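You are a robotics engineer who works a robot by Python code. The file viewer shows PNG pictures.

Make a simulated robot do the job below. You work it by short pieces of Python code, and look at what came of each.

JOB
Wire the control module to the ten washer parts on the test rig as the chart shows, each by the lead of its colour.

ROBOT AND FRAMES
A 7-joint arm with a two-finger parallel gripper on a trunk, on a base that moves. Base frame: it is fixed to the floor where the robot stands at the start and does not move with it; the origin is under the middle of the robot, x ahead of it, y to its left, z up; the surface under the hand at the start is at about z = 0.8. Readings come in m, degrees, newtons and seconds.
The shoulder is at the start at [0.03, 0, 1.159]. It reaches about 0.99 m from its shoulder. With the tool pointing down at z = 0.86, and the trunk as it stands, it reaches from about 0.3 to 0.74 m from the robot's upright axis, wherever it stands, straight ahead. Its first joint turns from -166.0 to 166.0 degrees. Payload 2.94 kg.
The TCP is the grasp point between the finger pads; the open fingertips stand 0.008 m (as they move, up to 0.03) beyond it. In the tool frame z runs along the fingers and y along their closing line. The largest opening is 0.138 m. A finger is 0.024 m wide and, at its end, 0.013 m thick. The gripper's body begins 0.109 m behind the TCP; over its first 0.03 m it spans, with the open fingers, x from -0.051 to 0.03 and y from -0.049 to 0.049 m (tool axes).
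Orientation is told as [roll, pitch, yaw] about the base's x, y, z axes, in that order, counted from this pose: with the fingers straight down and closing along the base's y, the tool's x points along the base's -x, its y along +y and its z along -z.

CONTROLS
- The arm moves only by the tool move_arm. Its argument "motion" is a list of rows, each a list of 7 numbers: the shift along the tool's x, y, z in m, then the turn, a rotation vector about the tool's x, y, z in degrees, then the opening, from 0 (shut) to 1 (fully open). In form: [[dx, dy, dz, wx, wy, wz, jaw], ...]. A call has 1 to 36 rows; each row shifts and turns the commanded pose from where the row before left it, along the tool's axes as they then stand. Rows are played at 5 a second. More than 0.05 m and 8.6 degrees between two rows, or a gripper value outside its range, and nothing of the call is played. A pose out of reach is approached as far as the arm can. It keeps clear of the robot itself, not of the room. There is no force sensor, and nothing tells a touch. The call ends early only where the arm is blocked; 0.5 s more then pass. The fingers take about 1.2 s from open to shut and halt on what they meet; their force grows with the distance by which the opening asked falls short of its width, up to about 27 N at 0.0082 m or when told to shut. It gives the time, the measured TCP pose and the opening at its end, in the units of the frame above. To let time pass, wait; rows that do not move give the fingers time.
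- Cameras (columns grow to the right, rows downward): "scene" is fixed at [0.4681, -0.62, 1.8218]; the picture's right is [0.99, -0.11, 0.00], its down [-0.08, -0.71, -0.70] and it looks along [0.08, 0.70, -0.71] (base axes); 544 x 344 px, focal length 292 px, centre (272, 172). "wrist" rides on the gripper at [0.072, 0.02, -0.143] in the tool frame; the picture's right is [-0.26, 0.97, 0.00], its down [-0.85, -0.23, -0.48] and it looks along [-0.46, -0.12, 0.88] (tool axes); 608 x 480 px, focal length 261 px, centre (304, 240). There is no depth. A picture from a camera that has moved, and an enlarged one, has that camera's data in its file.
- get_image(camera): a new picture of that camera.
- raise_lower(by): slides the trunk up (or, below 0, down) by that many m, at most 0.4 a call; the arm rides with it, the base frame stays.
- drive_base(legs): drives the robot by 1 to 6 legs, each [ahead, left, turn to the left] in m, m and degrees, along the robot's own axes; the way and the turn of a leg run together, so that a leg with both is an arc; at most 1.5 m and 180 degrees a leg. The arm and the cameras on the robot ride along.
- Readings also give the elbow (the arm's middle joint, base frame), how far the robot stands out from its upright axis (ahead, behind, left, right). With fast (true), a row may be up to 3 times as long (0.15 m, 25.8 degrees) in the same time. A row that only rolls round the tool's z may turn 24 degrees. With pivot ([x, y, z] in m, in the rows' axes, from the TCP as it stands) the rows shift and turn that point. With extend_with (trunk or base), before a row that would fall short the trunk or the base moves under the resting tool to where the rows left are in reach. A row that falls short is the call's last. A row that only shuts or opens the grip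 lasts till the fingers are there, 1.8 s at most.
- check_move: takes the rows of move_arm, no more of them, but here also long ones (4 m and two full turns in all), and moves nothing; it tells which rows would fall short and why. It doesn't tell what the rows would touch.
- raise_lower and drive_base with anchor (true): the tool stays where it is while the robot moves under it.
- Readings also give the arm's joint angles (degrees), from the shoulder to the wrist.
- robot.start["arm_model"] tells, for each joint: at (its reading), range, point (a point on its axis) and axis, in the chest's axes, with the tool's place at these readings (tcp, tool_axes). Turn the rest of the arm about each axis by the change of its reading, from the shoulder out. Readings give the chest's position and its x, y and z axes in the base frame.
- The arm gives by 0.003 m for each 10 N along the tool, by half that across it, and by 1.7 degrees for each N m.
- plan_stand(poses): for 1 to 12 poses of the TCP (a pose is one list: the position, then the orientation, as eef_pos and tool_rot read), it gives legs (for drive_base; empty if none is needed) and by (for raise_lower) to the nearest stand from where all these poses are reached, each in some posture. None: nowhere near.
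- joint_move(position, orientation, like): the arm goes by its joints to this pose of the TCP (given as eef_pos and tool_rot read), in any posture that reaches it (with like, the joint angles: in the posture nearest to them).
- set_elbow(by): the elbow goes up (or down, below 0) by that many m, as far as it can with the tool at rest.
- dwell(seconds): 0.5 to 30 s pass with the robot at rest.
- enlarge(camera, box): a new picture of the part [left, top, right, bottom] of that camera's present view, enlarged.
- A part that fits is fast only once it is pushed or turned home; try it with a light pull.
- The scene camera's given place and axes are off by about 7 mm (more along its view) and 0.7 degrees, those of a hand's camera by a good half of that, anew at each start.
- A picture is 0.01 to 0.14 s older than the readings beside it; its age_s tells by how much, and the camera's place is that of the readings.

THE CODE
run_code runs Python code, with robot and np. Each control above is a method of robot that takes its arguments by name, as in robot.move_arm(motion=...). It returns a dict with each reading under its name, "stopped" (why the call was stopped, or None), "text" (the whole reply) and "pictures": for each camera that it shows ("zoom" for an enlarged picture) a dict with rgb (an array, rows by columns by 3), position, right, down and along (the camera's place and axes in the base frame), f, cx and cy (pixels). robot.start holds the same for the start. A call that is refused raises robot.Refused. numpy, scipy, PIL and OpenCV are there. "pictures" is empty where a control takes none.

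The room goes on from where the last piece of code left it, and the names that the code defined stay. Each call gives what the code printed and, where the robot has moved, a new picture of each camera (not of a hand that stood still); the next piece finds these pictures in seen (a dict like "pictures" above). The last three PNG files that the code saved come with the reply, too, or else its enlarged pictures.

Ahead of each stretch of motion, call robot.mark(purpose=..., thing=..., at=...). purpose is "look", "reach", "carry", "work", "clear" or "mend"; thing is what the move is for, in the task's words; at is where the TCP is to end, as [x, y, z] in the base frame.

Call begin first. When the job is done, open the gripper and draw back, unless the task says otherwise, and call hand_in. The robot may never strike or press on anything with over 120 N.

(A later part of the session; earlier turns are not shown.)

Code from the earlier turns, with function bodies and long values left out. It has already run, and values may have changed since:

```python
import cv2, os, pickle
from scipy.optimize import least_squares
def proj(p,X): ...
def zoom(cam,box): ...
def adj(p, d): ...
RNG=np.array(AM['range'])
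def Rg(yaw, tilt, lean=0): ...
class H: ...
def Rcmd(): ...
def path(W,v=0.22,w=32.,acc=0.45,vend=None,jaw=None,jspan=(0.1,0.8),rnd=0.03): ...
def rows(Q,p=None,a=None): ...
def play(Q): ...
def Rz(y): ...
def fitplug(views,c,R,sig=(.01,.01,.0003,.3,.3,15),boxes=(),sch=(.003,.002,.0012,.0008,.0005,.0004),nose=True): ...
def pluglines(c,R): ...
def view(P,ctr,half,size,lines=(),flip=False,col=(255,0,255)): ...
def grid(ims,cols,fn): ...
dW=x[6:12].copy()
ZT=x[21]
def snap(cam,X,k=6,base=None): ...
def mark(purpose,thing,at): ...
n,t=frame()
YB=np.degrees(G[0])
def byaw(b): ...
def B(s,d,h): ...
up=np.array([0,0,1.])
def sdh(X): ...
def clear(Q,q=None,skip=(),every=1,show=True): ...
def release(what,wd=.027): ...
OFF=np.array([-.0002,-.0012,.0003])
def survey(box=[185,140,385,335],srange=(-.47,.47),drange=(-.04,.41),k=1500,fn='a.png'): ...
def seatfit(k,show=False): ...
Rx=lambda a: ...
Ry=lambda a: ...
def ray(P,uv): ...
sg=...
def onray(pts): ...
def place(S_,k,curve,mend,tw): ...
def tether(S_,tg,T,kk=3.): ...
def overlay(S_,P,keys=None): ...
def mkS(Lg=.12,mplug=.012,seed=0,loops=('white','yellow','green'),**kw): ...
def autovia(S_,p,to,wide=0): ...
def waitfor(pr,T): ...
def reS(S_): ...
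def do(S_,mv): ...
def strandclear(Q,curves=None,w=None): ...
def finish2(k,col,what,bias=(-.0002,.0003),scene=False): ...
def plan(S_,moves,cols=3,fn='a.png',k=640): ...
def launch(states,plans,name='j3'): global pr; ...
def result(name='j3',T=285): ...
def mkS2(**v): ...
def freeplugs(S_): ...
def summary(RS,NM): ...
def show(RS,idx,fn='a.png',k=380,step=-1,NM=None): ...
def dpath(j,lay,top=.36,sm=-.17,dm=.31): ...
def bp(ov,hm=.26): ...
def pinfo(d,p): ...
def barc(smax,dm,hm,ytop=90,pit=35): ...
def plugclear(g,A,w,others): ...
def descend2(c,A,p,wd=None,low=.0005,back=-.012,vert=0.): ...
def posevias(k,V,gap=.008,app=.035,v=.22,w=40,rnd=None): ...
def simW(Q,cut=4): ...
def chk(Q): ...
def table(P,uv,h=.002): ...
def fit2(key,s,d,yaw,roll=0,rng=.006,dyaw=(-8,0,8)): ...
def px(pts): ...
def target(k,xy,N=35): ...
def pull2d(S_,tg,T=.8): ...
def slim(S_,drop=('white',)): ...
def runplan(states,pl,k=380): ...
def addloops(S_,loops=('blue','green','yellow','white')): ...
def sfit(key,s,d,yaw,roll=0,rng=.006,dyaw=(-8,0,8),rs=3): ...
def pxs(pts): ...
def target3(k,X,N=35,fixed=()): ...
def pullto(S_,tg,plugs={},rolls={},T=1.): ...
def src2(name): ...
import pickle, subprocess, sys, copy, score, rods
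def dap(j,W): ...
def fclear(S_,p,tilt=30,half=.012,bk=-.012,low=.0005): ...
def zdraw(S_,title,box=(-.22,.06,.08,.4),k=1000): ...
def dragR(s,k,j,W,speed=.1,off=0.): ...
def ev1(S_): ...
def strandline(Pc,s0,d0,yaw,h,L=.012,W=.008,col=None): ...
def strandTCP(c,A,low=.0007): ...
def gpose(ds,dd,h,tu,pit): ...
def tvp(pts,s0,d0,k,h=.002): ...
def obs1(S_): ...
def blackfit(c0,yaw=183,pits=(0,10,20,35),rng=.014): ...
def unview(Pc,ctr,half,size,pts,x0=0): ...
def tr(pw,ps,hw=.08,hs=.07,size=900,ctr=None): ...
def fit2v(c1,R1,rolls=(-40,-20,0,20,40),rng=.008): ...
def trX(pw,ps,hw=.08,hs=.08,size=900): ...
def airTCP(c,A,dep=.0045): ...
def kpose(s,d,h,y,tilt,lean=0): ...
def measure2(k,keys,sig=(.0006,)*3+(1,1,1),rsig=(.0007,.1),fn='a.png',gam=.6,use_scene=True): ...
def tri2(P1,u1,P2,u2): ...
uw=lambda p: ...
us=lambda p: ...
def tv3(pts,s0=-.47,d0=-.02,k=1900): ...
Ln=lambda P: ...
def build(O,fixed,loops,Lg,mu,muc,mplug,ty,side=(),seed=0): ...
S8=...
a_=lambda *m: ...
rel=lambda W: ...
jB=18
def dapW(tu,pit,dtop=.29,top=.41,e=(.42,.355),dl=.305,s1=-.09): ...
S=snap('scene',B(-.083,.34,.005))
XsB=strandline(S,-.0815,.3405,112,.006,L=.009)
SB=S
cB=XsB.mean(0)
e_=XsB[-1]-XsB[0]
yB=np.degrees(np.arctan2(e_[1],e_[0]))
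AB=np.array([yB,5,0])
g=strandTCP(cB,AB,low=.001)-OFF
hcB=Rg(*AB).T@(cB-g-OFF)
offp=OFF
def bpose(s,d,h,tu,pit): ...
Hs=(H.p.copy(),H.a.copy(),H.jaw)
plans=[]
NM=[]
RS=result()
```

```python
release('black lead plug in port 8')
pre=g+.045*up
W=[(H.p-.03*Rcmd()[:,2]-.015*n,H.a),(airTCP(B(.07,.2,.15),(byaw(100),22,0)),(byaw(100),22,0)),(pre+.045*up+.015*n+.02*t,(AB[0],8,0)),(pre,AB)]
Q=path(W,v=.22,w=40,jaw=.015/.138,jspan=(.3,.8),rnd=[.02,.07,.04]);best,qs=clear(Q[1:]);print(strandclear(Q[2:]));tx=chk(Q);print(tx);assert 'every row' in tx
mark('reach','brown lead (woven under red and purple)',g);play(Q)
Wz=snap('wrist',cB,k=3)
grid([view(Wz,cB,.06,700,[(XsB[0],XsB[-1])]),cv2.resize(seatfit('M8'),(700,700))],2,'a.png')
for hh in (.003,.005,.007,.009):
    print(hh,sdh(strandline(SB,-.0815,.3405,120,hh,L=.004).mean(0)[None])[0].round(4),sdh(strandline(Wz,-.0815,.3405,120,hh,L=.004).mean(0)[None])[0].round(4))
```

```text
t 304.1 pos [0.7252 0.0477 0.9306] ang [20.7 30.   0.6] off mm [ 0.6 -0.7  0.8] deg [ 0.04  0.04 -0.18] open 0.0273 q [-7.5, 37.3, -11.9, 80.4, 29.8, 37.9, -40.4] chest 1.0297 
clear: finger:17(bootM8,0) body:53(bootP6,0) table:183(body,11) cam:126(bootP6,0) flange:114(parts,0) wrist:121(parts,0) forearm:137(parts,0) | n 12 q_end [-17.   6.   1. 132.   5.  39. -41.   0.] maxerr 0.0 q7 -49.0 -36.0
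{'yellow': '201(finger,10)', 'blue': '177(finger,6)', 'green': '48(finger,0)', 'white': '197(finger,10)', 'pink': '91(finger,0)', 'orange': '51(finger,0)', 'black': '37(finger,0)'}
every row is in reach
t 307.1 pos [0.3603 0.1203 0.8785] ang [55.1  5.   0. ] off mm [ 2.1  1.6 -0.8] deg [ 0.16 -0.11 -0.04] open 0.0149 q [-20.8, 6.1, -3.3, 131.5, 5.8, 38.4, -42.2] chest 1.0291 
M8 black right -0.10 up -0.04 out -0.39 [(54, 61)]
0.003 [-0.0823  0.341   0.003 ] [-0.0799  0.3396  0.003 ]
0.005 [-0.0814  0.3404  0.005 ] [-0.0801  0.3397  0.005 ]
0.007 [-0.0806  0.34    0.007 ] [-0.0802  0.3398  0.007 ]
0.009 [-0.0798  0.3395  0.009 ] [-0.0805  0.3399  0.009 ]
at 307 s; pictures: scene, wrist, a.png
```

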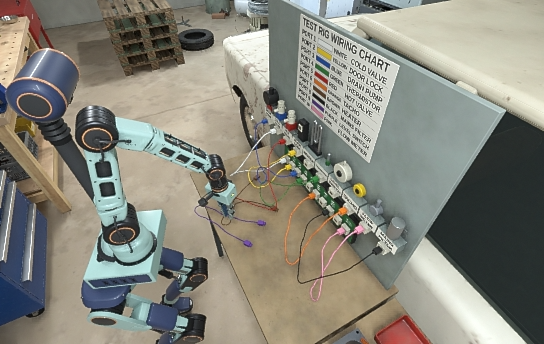

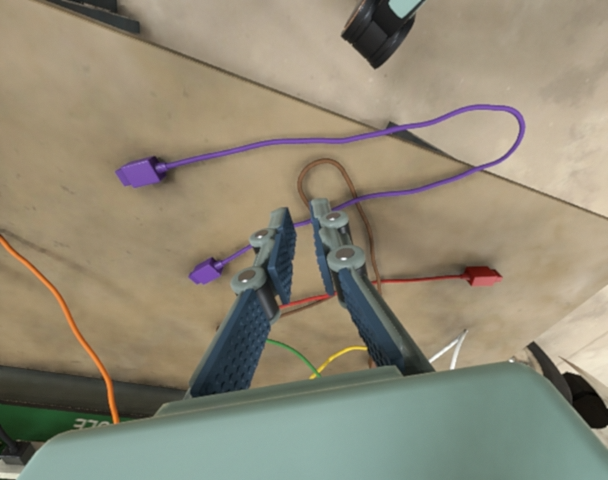

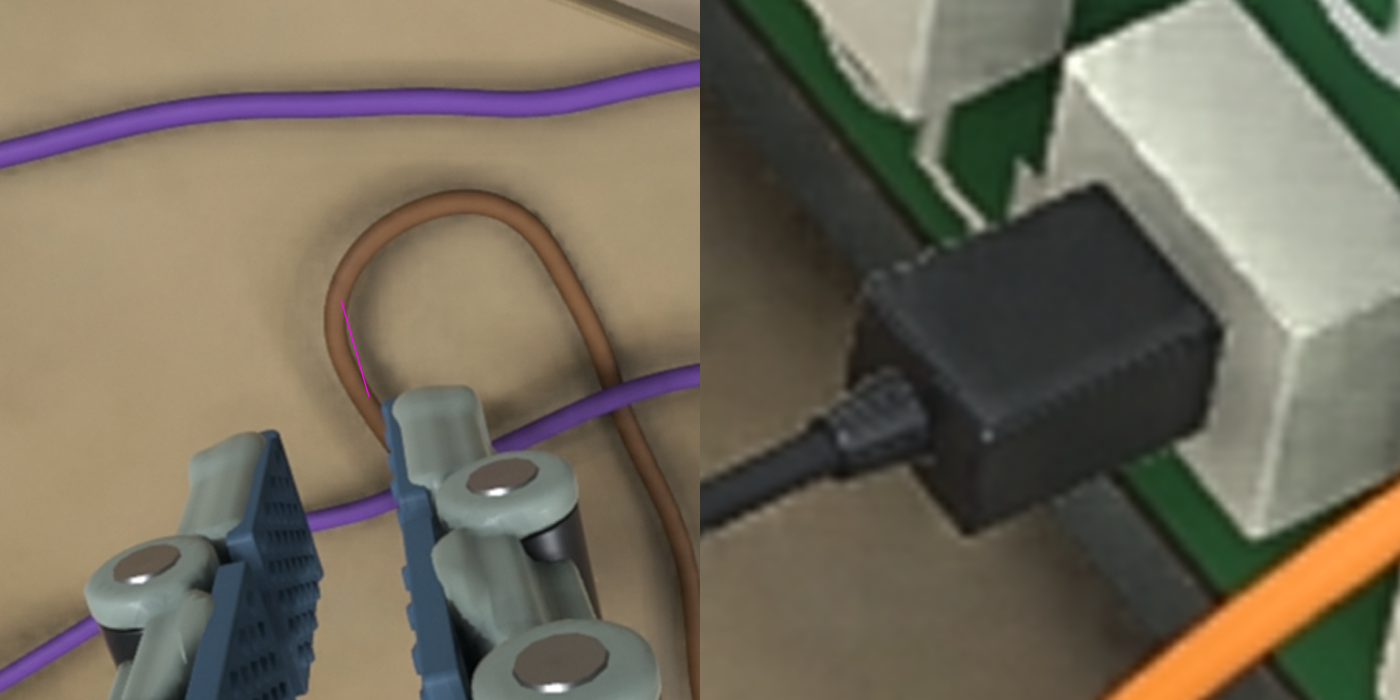

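```python
cB=B(-.0815,.3392,.0075);p_,R_=Wz['tool'];offp=p_-H.p
g=strandTCP(cB,AB,low=.0015)-offp
Q=path([(g+.02*up,AB),(g,AB)],v=.08,acc=.2,vend=(.008,.03),rnd=.015)
play(Q+[Q[-1],(Q[-1][0],Q[-1][1],0.)]);assert .001<H.r['opening']<.006
hcB=Rg(*AB).T@(cB-g-offp)
Wd=dapW(10,-15,dtop=.32,s1=-.075,top=.41,dl=.315)
Q=path([bpose(*Wd[0]),bpose(-.075,.32,.41,5,-15),bpose(-.03,.322,.412,7,-15)],v=.17,w=40,rnd=[.04,.04]);tx=chk(Q);print(tx);assert 'every row' in tx
mark('carry','brown lead, out into the open',bpose(*Wd[-1])[0]);play(Q)
c=B(-.06,.3,.06);SC=snap('scene',c,k=3.5);WC=snap('wrist',c,k=2)
grid([view(SC,c,.2,900),view(WC,c,.2,900)],2,'a.png')
```

```text
t 309.4 pos [0.3595 0.1198 0.8342] ang [55.1  5.   0. ] off mm [1.4 1.  0. ] deg [-0.2  -0.11  0.14] open 0.0017 q [-20.5, 11.9, -2.9, 133.7, 6.8, 30.6, -43.2] chest 1.0291 
every row is in reach
t 312.8 pos [0.3975 0.0836 1.2385] ang [ 62.1 -10.    0. ] off mm [-0.2 -0.5  0.2] deg [-0.05 -0.31 -0.29] open 0.0015 q [-20.5, 7.2, -3.0, 67.8, -7.4, 111.8, -46.6] chest 1.0291
at 313 s; pictures: scene, wrist, a.png
```

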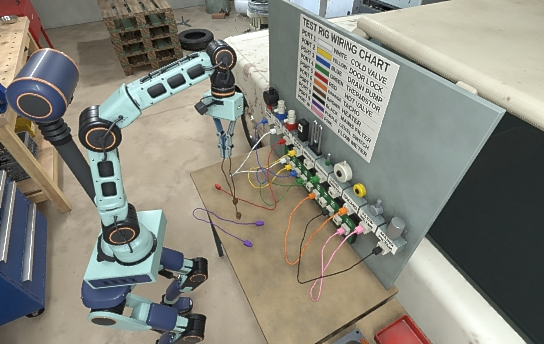

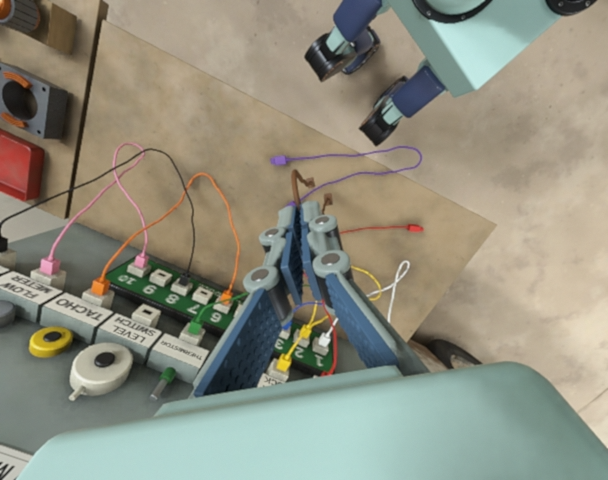

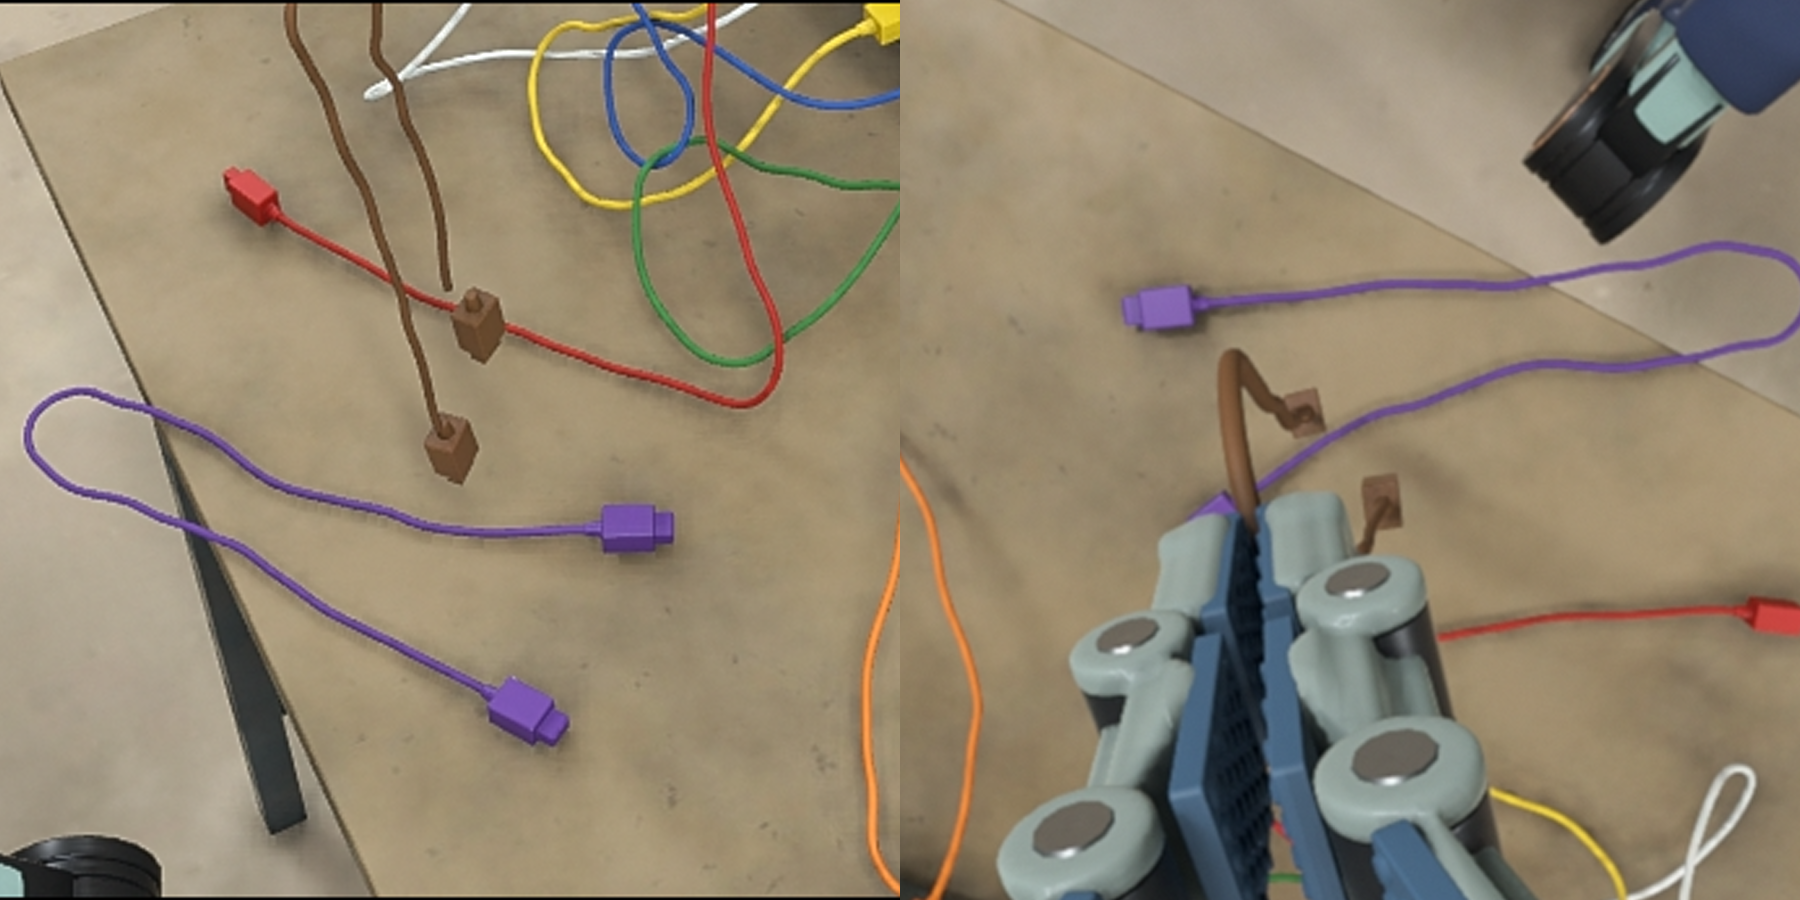

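```python
c=B(-.06,.3,.08);SC=snap('scene',c,k=6);WC=snap('wrist',c,k=6)
grid([view(SC,c,.08,800),view(WC,c,.08,800)],2,'a.png')
```

```text
at 316 s; pictures: a.png
```

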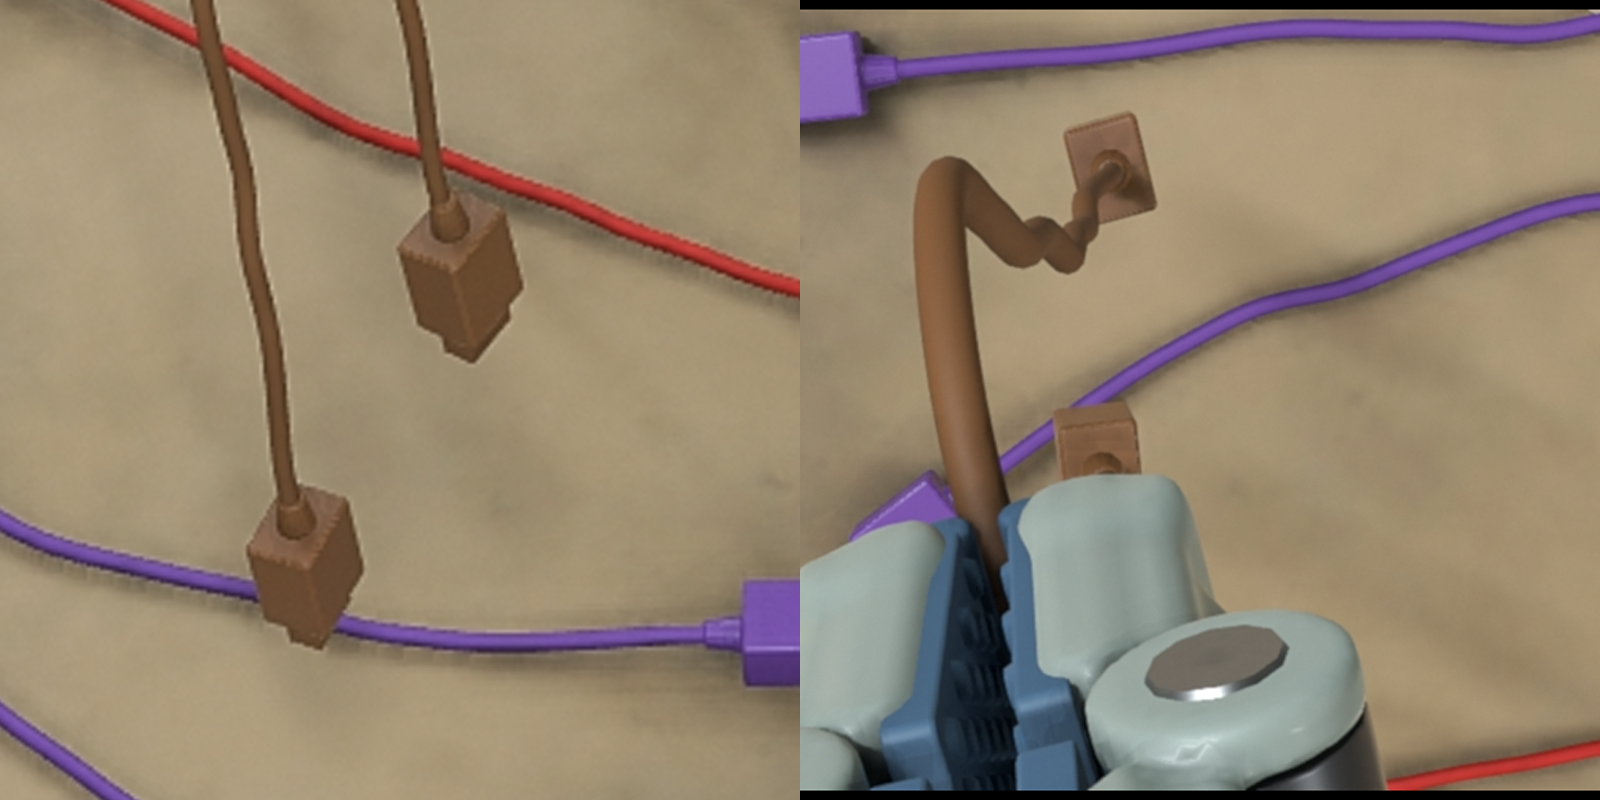

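```python
def onh(Pc,uv,h):
    r_=ray(Pc,uv);return sdh(Pc['position']+r_*((ZT+h-Pc['position'][2])/r_[:,2])[:,None])
X1,e1=tri2(WC,unview(WC,c,.08,800,[(1110,168)],800),SC,unview(SC,c,.08,800,[(297,523)]));X2,e2=tri2(WC,unview(WC,c,.08,800,[(1103,470)],800),SC,unview(SC,c,.08,800,[(451,228)]))
print(sdh(np.array([X1,X2])).round(3),e1,e2)
ang=lambda Y:np.degrees(np.arctan2(-(Y[1,1]-Y[0,1]),Y[1,0]-Y[0,0])).round()
print('plug1 long',ang(onh(WC,unview(WC,c,.08,800,[(1135,112),(1157,208)],800),X1[2]-ZT)),'short',ang(onh(WC,unview(WC,c,.08,800,[(1064,133),(1135,112)],800),X1[2]-ZT)),'plug2 short',ang(onh(WC,unview(WC,c,.08,800,[(1060,425),(1134,418)],800),X2[2]-ZT)))
print('scene long1',ang(onh(SC,unview(SC,c,.08,800,[(302,571),(347,497)]),X1[2]-ZT)),'long2',ang(onh(SC,unview(SC,c,.08,800,[(453,273),(505,208)]),X2[2]-ZT)))
```

```text
[[-0.024  0.334  0.104]
 [-0.045  0.29   0.144]] 0.00013696594494672803 0.0007685382857361702
plug1 long 130.0 short -138.0 plug2 short -148.0
scene long1 130.0 long2 123.0
at 316 s; pictures: none, as the robot has not moved
```

```python
W=[bpose(.09,.318,.405,-30,-13),bpose(.14,.318,.345,-34,-10),bpose(.23,.325,.275,-34,-6),bpose(.37,.34,.115,-32,-2),bpose(.425,.345,.009,-30,0)]
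Q=path(W,v=.16,w=36,acc=.3,rnd=[.04,.04,.05,.04],vend=(.012,.05));best,qs=clear(Q);print(strandclear(Q));tx=chk(Q);print(tx,len(Q));assert 'every row' in tx
mark('carry','brown lead, out into the open',W[-1][0]);play(Q)
im=survey(box=[170,140,385,340],srange=(-.47,.47),drange=(-.02,.5),k=1900)
```

```text
clear: finger:272(bootP9,13) body:253(bootP10,18) table:140(body,24) cam:343(bootP10,19) flange:281(bootP10,20) wrist:262(board,4) forearm:262(board,4) | n 25 q_end [ 37.  47.   0.  73.   5.  58. -64.   0.] maxerr 0.0 q7 -64.0 -29.0
{'yellow': '332(finger,0)', 'blue': '373(finger,0)', 'green': '286(finger,8)', 'white': '398(finger,0)', 'pink': '127(finger,21)', 'orange': '220(finger,18)', 'black': '162(finger,20)'}
every row is in reach 25
t 322.4 pos [ 0.5365 -0.3534  0.8357] ang [25.1  5.   0. ] off mm [-0.2  0.2  0.3] deg [-0.23 -0.44  0.12] open 0.0009 q [26.1, 47.7, -18.4, 73.5, 21.2, 59.3, -74.4] chest 1.0286
at 322 s; pictures: scene, wrist, a.png
```

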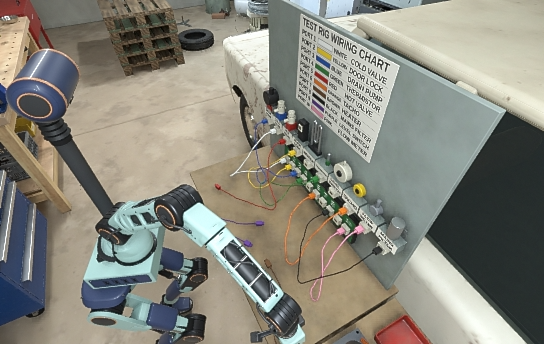

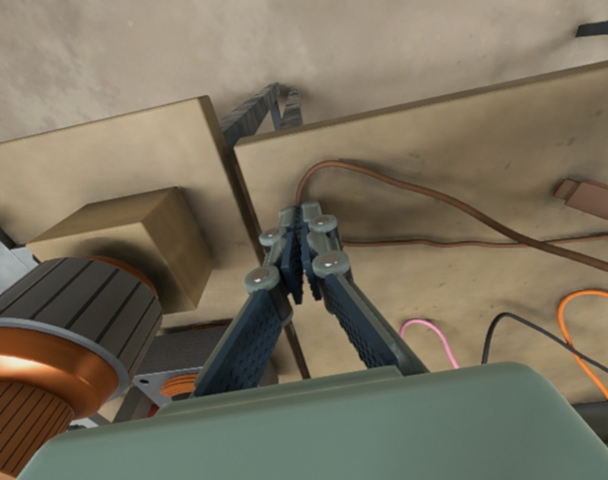

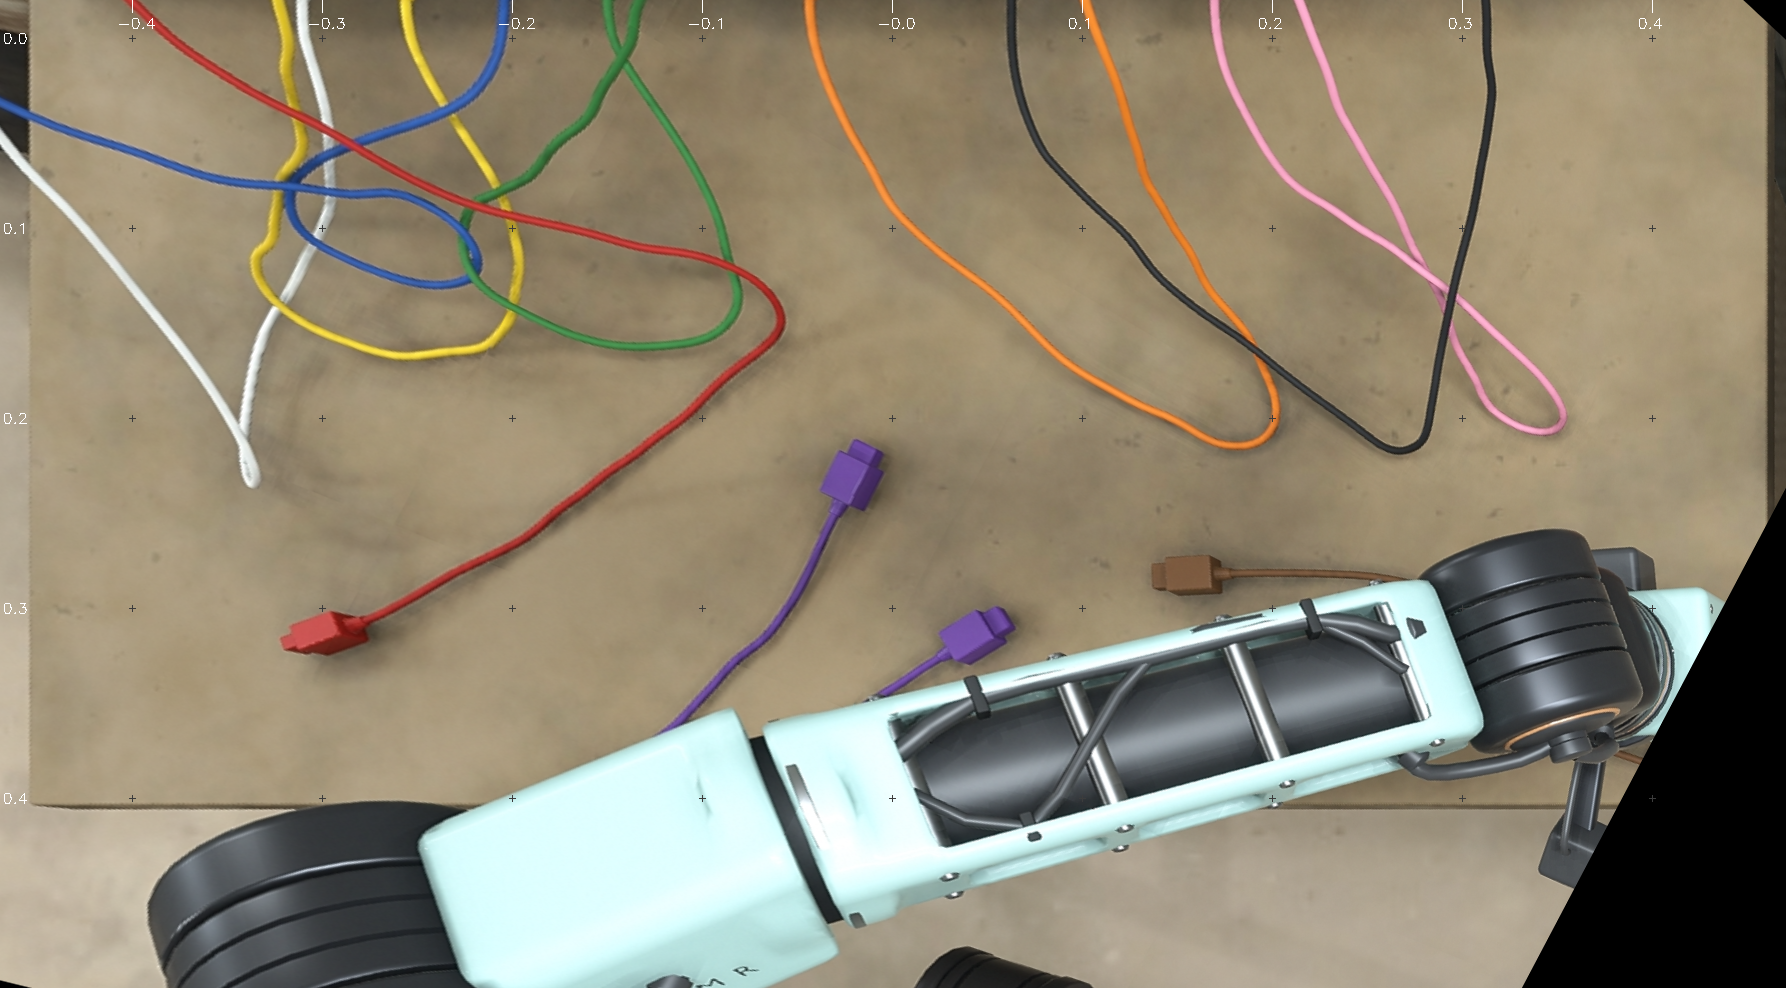

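```python
z_=zoom('wrist',[440,130,608,290]);WC=adj(z_,dW)
S=snap('scene',B(.18,.34,.02),k=5)
grid([cv2.resize(z_['rgb'],(900,710)),cv2.resize(view(S,B(.18,.34,.02),.1,710),(900,710))],2,'a.png')
Wf=adj(H.r['pictures']['wrist'],dW)
print(onh(Wf,[(560,190),(600,200)],.007),onh(Wf,[(330,163),(420,188),(480,215),(530,240),(607,266)],.01).round(3),onh(Wf,[(350,245),(450,243),(540,243),(607,236)],.003).round(3))
```

```text
Traceback (most recent call last):
  File "code242", line 5, in <module>
    Wf=adj(H.r['pictures']['wrist'],dW)
           ~~~~~~~~~~~~~~~^^^^^^^^^
KeyError: 'wrist'
at 322 s; pictures: a.png
```

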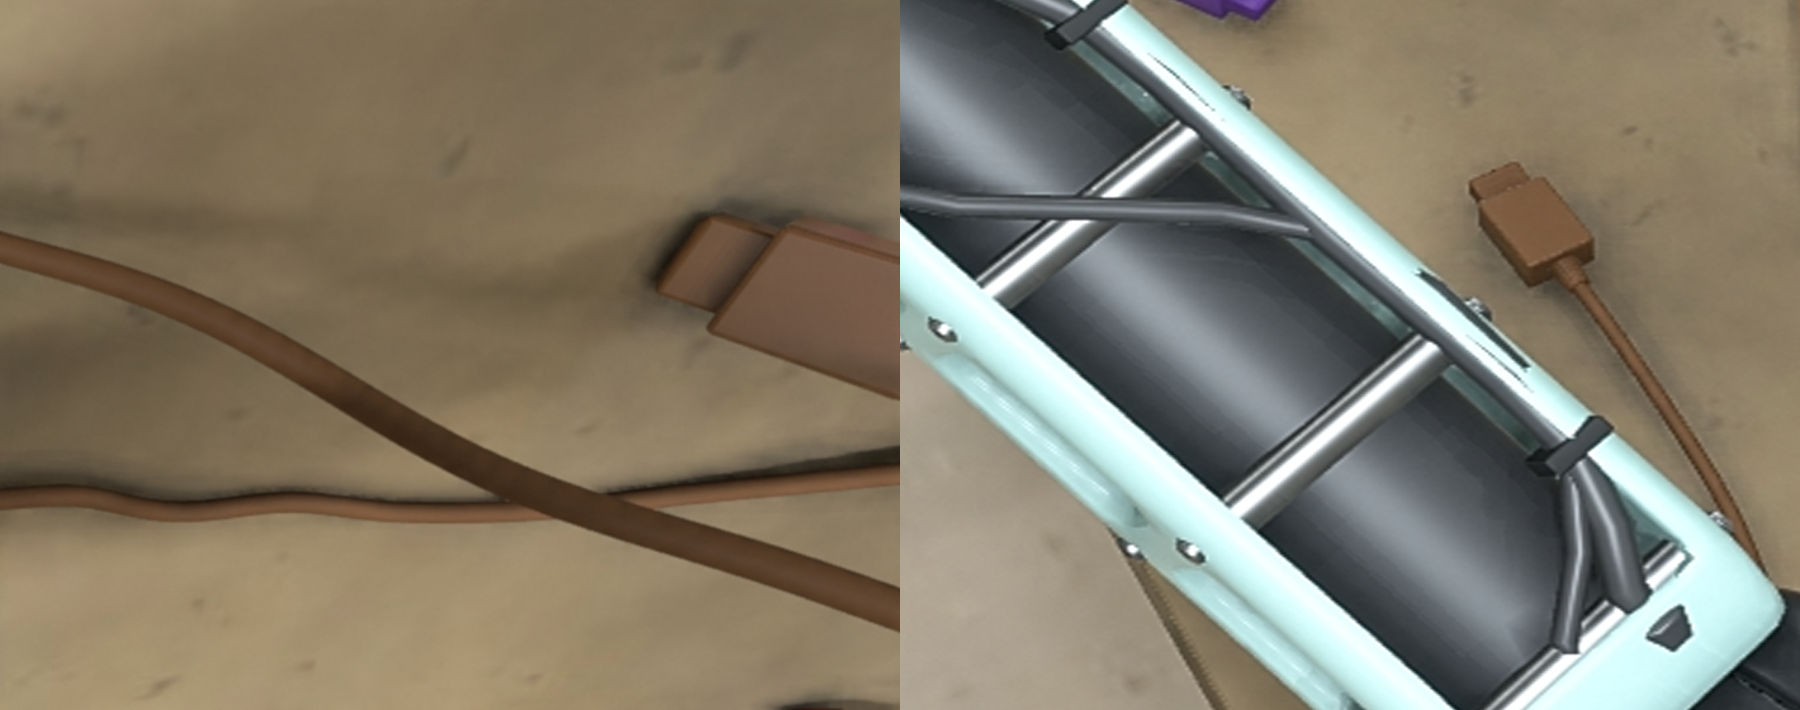

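```python
Wf=adj(robot.get_image(camera='wrist')['pictures']['wrist'],dW)
print(onh(Wf,[(561,194),(571,179)],.001).round(3),onh(Wf,[(330,163),(420,188),(480,215),(530,240),(607,266)],.01).round(3),onh(Wf,[(350,245),(450,243),(540,243),(607,236)],.003).round(3),sdh(Wf['position'][None]))
Hh,Ww=WC['rgb'].shape[:2];sc=np.array([Ww/900,Hh/710]);pts=np.array([(657,289),(712,215),(707,329),(787,228),(716,309),(772,235)])*sc
def f_(x):
    R=Rz(x[3])@Ry(x[4])@Rx(x[5]);L=np.array([[.0209,-.0067,.0035],[.0209,.0067,.0035],[.0119,-.0089,.0067],[.0119,.0089,.0067]])*[1,sg,1]
    low=min((R@np.array([.0209,a,b]))[2] for a in (-.0067,.0067) for b in (-.0035,.0035))
    return np.r_[(proj(WC,x[:3]+L@R.T)-pts[:4]).ravel(),(x[2]+low-ZT)*3000]
for sg in (1,-1):
  for y in (0,180):
    r=least_squares(f_,np.r_[B(.25,.36,.015),byaw(y),40,0]);print(sg,round(r.cost,1),sdh(r.x[None,:3]).round(3),(r.x[3:]-[YB-90,0,0]).round())
```

```text
[[0.24  0.326 0.001]
 [0.237 0.337 0.001]] [[0.401 0.384 0.01 ]
 [0.344 0.356 0.01 ]
 [0.301 0.326 0.01 ]
 [0.259 0.295 0.01 ]
 [0.187 0.254 0.01 ]] [[0.393 0.314 0.003]
 [0.315 0.299 0.003]
 [0.243 0.284 0.003]
 [0.192 0.28  0.003]] [[0.41   0.4378 0.1715]]
1 2.2 [[0.232 0.329 0.019]] [ -23.   45. -156.]
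1 1.5 [[0.248 0.331 0.022]] [224.  83.  57.]
-1 4.0 [[0.232 0.33  0.02 ]] [-21.  56. -12.]
-1 7.9 [[0.235 0.322 0.008]] [319.   8.  20.]
at 322 s; pictures: none, as the robot has not moved
```

```python
W=[bpose(.35,.337,.19,-32,-3),bpose(.235,.326,.335,-34,-8),bpose(.09,.322,.342,-34,-10)]
Q=path(W,v=.15,w=36,acc=.13,rnd=[.08,.07]);best,qs=clear(Q);tx=chk(Q);print(tx,len(Q));assert 'every row' in tx
mark('mend','brown lead (plug stood on its nose)',bpose(.43,.345,.009,-30,0)[0]);play(Q)
c=B(.12,.32,.06);SC=snap('scene',c,k=4);WC=snap('wrist',c,k=3)
grid([view(SC,c,.14,800),view(WC,c,.14,800)],2,'a.png')
```

```text
clear: finger:277(bootP10,10) body:255(bootP10,6) table:142(body,0) cam:344(bootP10,5) flange:282(bootP10,4) wrist:277(bootP10,1) forearm:281(board,22) | n 23 q_end [  3.   8.   0.  77.  -2.  99. -24.   0.] maxerr 0.0 q7 -66.0 -24.0
every row is in reach 23
t 327.5 pos [ 0.4407 -0.031   1.1687] ang [21.1 -5.   0. ] off mm [ 0.6 -0.5  0.2] deg [-0.06 -0.13 -0.23] open 0.0009 q [-9.5, 8.5, -14.7, 77.5, -0.1, 98.6, -26.0] chest 1.0286
at 328 s; pictures: scene, wrist, a.png
```

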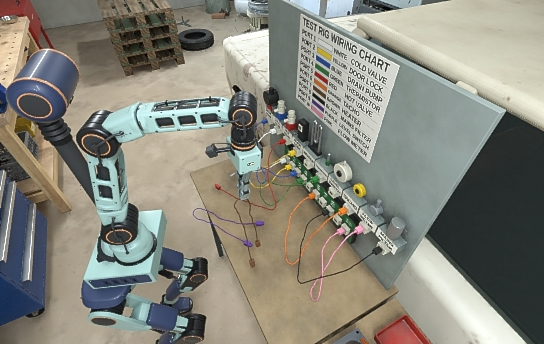

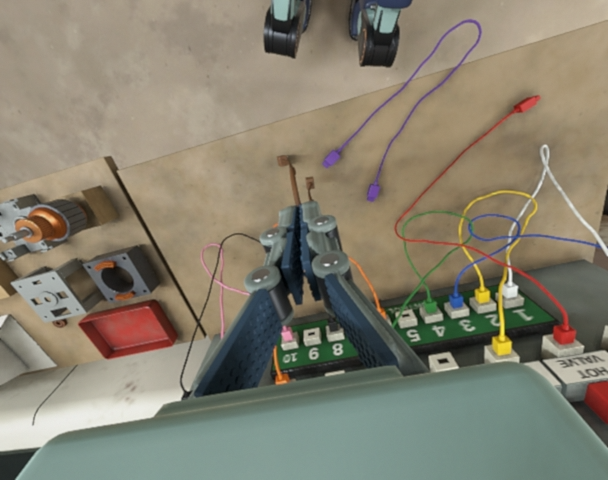

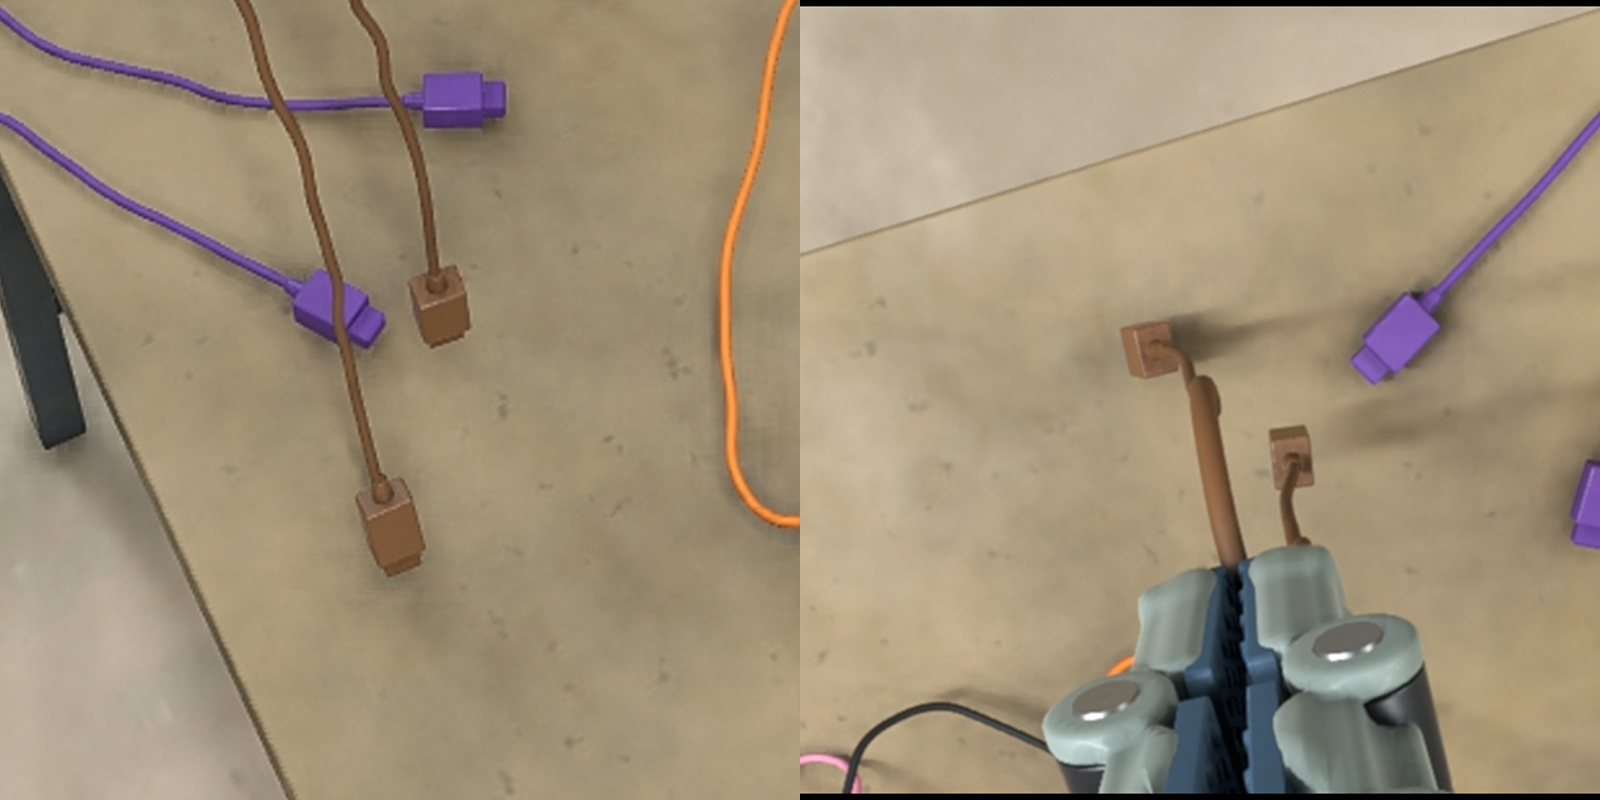

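```python
X1,e1=tri2(WC,unview(WC,c,.14,800,[(1155,348)],800),SC,unview(SC,c,.14,800,[(383,494)]));X2,e2=tri2(WC,unview(WC,c,.14,800,[(1293,461)],800),SC,unview(SC,c,.14,800,[(437,285)]))
print(sdh(np.array([X1,X2])).round(3),e1,e2)
SC=snap('scene',c,k=6);WC=snap('wrist',c,k=5);out=[]
for X in (X1,X2):
    res=[fitplug([SC,WC],X-.012*up,Rz(byaw(y))@Ry(p_),sig=(.006,.006,.004,15,15,15),sch=(.004,.002,.0015,.001,.0008)) for y in (-15,10) for p_ in (70,90,105)]
    c1,R1,inl=max(res,key=lambda r:r[2][0][0]+r[2][1][0]);print(sdh(np.array([c1,c1+.021*R1[:,0]])).round(3),(Rz(90-YB)@R1).T.round(2).tolist(),inl);out+=pluglines(c1,R1)
grid([view(SC,c,.1,800,out),view(WC,c,.1,800,out)],2,'a.png')
```

```text
[[0.134 0.336 0.029]
 [0.093 0.293 0.074]] 0.0029479721556449133 0.0016970419035524916
[[ 0.134  0.336  0.017]
 [ 0.141  0.338 -0.002]] [[0.33, -0.09, -0.94], [0.26, 0.97, 0.0], [0.91, -0.24, 0.34]] [(0, 81), (0, 75)]
[[0.094 0.296 0.063]
 [0.095 0.296 0.042]] [[0.07, -0.01, -1.0], [0.18, 0.98, 0.01], [0.98, -0.18, 0.07]] [(64, 74), (57, 70)]
at 331 s; pictures: a.png
```

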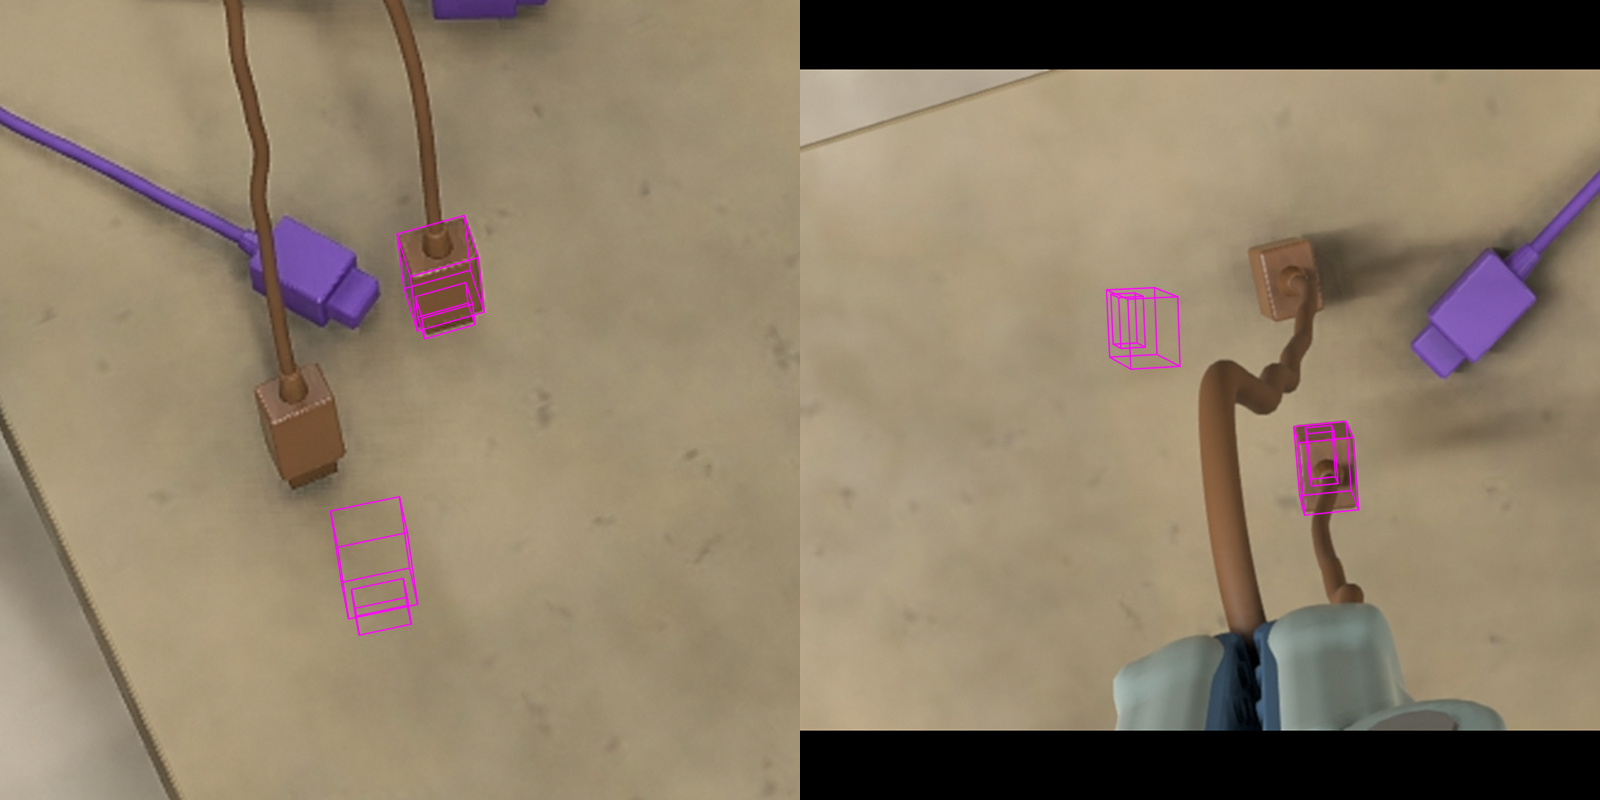

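```python
W=[bpose(.115,.323,.335,-33,-10),bpose(.175,.324,.326,-31,-9)]
Q=path(W,v=.07,w=30,acc=.1,rnd=[.02]);play(Q)
SC=snap('scene',c,k=5);WC=snap('wrist',c,k=4)
grid([view(SC,c,.12,800),view(WC,c,.12,800)],2,'a.png')
```

```text
t 333.0 pos [ 0.4692 -0.1111  1.1528] ang [24.1 -4.   0. ] off mm [-1.8  0.2  1.6] deg [ 0.04 -0.09 -0.04] open 0.0009 q [-3.9, 14.7, -21.9, 72.9, 2.8, 96.4, -41.4] chest 1.029
at 333 s; pictures: scene, wrist, a.png
```

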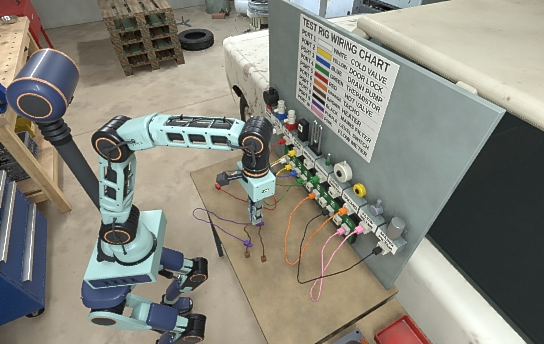

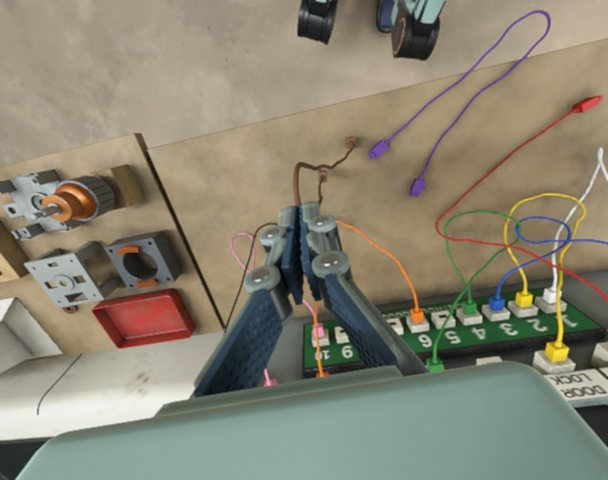

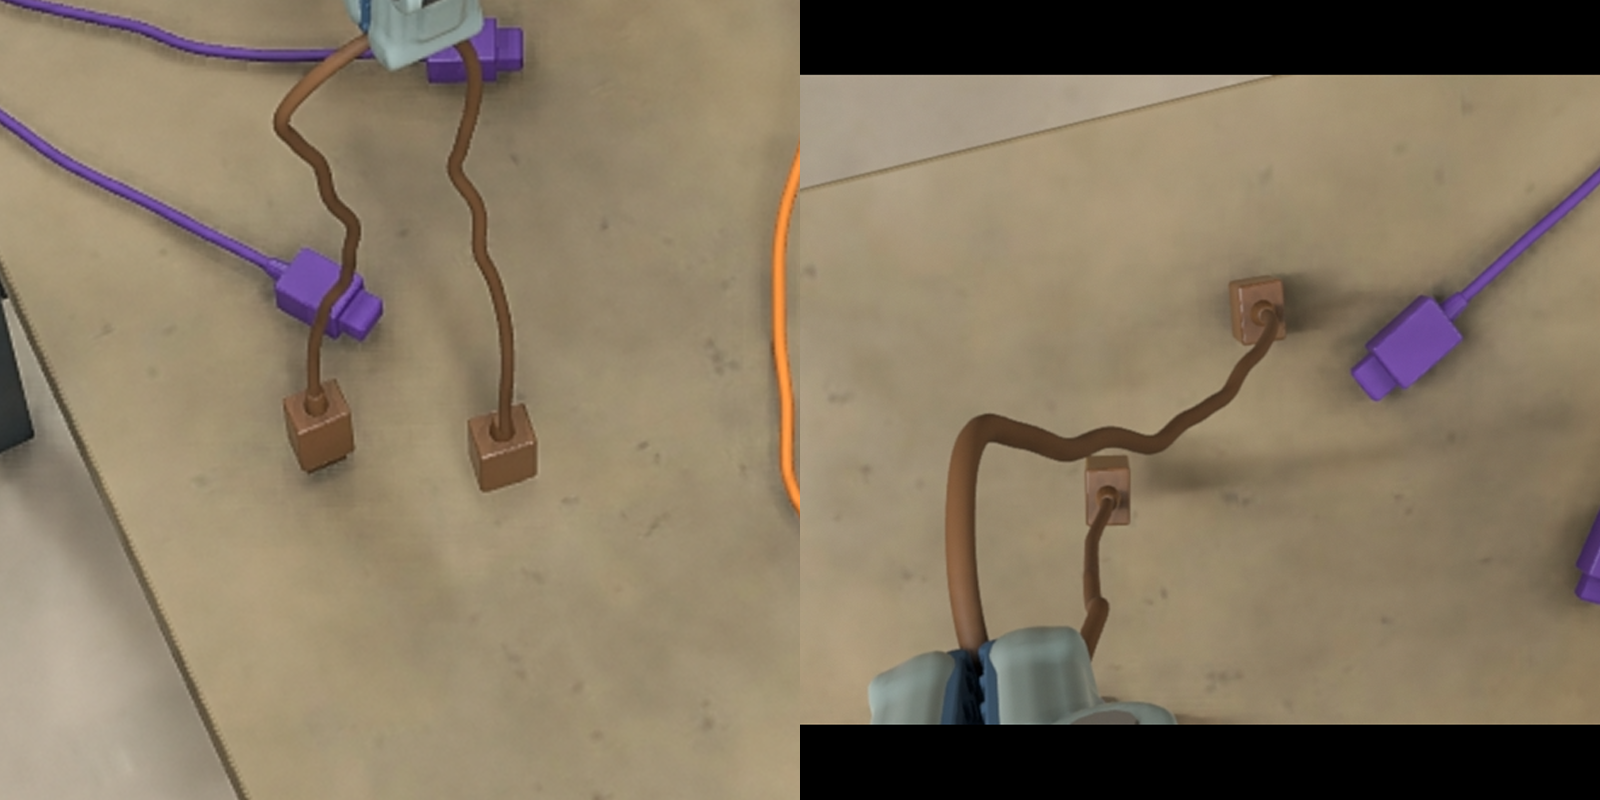

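```python
def hang2(pw,ps,half,size=800):
    out=[];R_=[]
    for a,b in zip(pw,ps):
        X,e=tri2(WC,unview(WC,c,half,size,[a],size),SC,unview(SC,c,half,size,[b]))
        res=[fitplug([SC,WC],X+(Rz(byaw(y))@Ry(p_))[:,0]*.012,Rz(byaw(y))@Ry(p_),sig=(.004,.004,.004,15,15,15),sch=(.003,.002,.0015,.001,.0008)) for y in (-15,10) for p_ in (75,90,105,120)]
        c1,R1,inl=max(res,key=lambda r:r[2][0][0]+r[2][1][0]);print('nose',sdh((c1+.021*R1[:,0])[None]).round(3),'axis',(Rz(90-YB)@R1).T.round(2).tolist()[:2],inl);out+=pluglines(c1,R1)
    grid([view(SC,c,half,size,out),view(WC,c,half,size,out)],2,'a.png')
hang2([(1262,312),(1108,493)],[(317,405),(501,432)],.12)
```

```text
nose [[ 0.095  0.338 -0.001]] axis [[0.0, 0.01, -1.0], [0.07, 1.0, 0.01]] [(48, 72), (57, 75)]
nose [[0.15  0.301 0.044]] axis [[-0.07, 0.01, -1.0], [0.18, 0.98, -0.0]] [(59, 67), (26, 57)]
at 333 s; pictures: a.png
```

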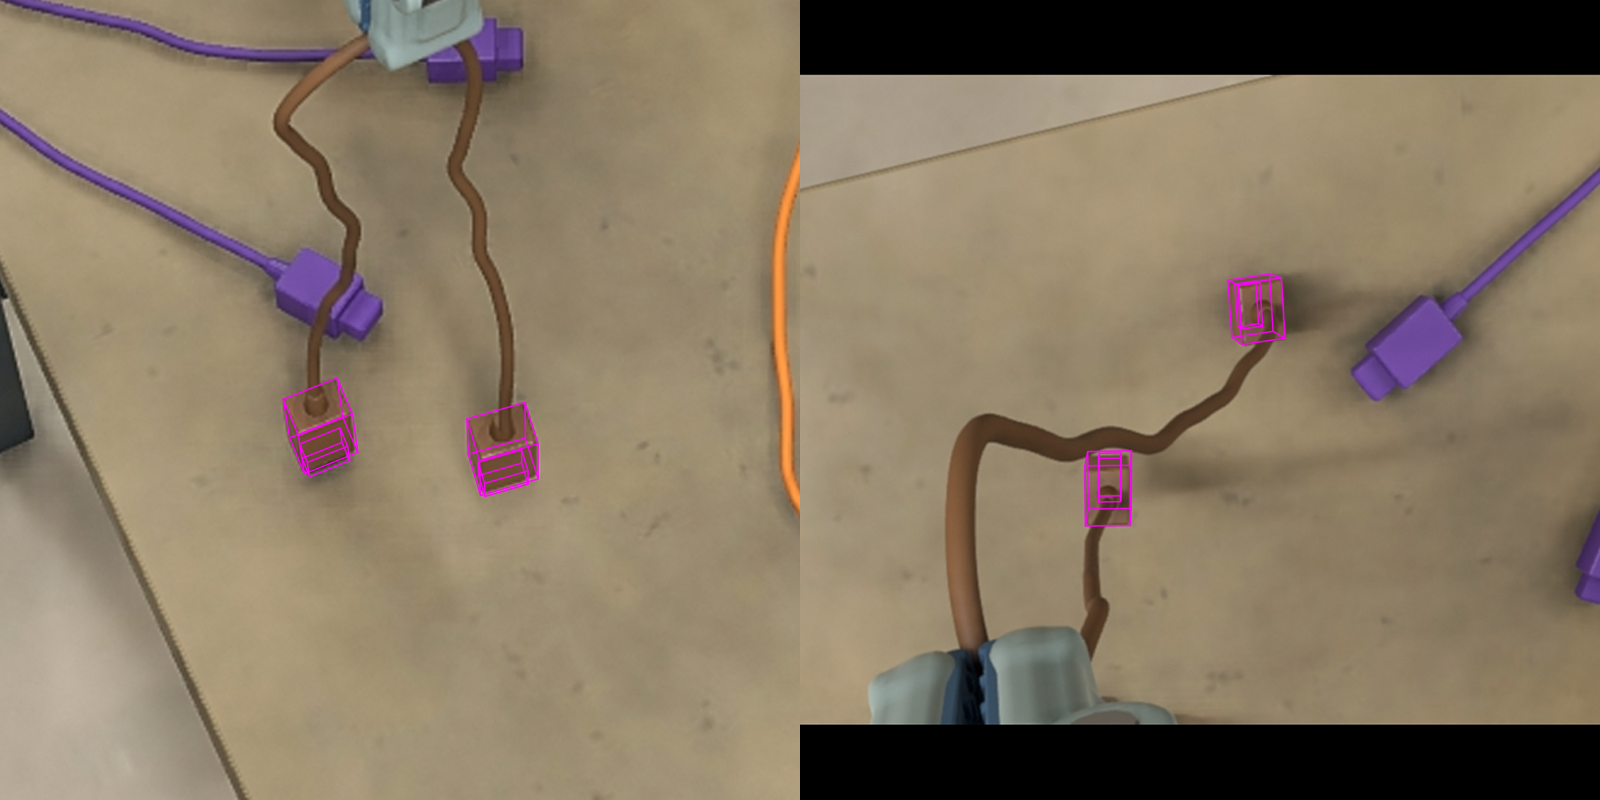

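```python
W=[bpose(.243,.326,.315,-30,-8),bpose(.258,.328,.275,-30,-6),bpose(.32,.338,.225,-30,-4),bpose(.39,.352,.13,-30,-2),bpose(.43,.36,.009,-30,0)]
Q=path(W,v=.1,w=30,acc=.15,rnd=[.015,.02,.04,.05],vend=(.012,.05));best,qs=clear(Q);tx=chk(Q);print(tx,len(Q));assert 'every row' in tx
play(Q)
z_=zoom('wrist',[400,110,608,330]);S=snap('scene',B(.18,.32,.02),k=4)
grid([cv2.resize(z_['rgb'],(800,800)),view(S,B(.18,.32,.02),.14,800)],2,'a.png')
```

```text
clear: finger:276(bootP9,7) body:267(bootP10,16) table:140(body,25) cam:357(bootP10,18) flange:296(bootP10,20) wrist:289(board,0) forearm:289(board,0) | n 26 q_end [ 38.  46.   0.  74.   5.  58. -66.   0.] maxerr 0.0 q7 -66.0 -38.0
every row is in reach 26
t 340.6 pos [ 0.5243 -0.3635  0.8357] ang [25.1  5.   0. ] off mm [-0.  -0.4 -0.6] deg [ 0.13 -0.05  0.07] open 0.0009 q [27.3, 47.6, -18.8, 74.1, 21.5, 59.6, -76.1] chest 1.0288
at 341 s; pictures: scene, wrist, a.png
```

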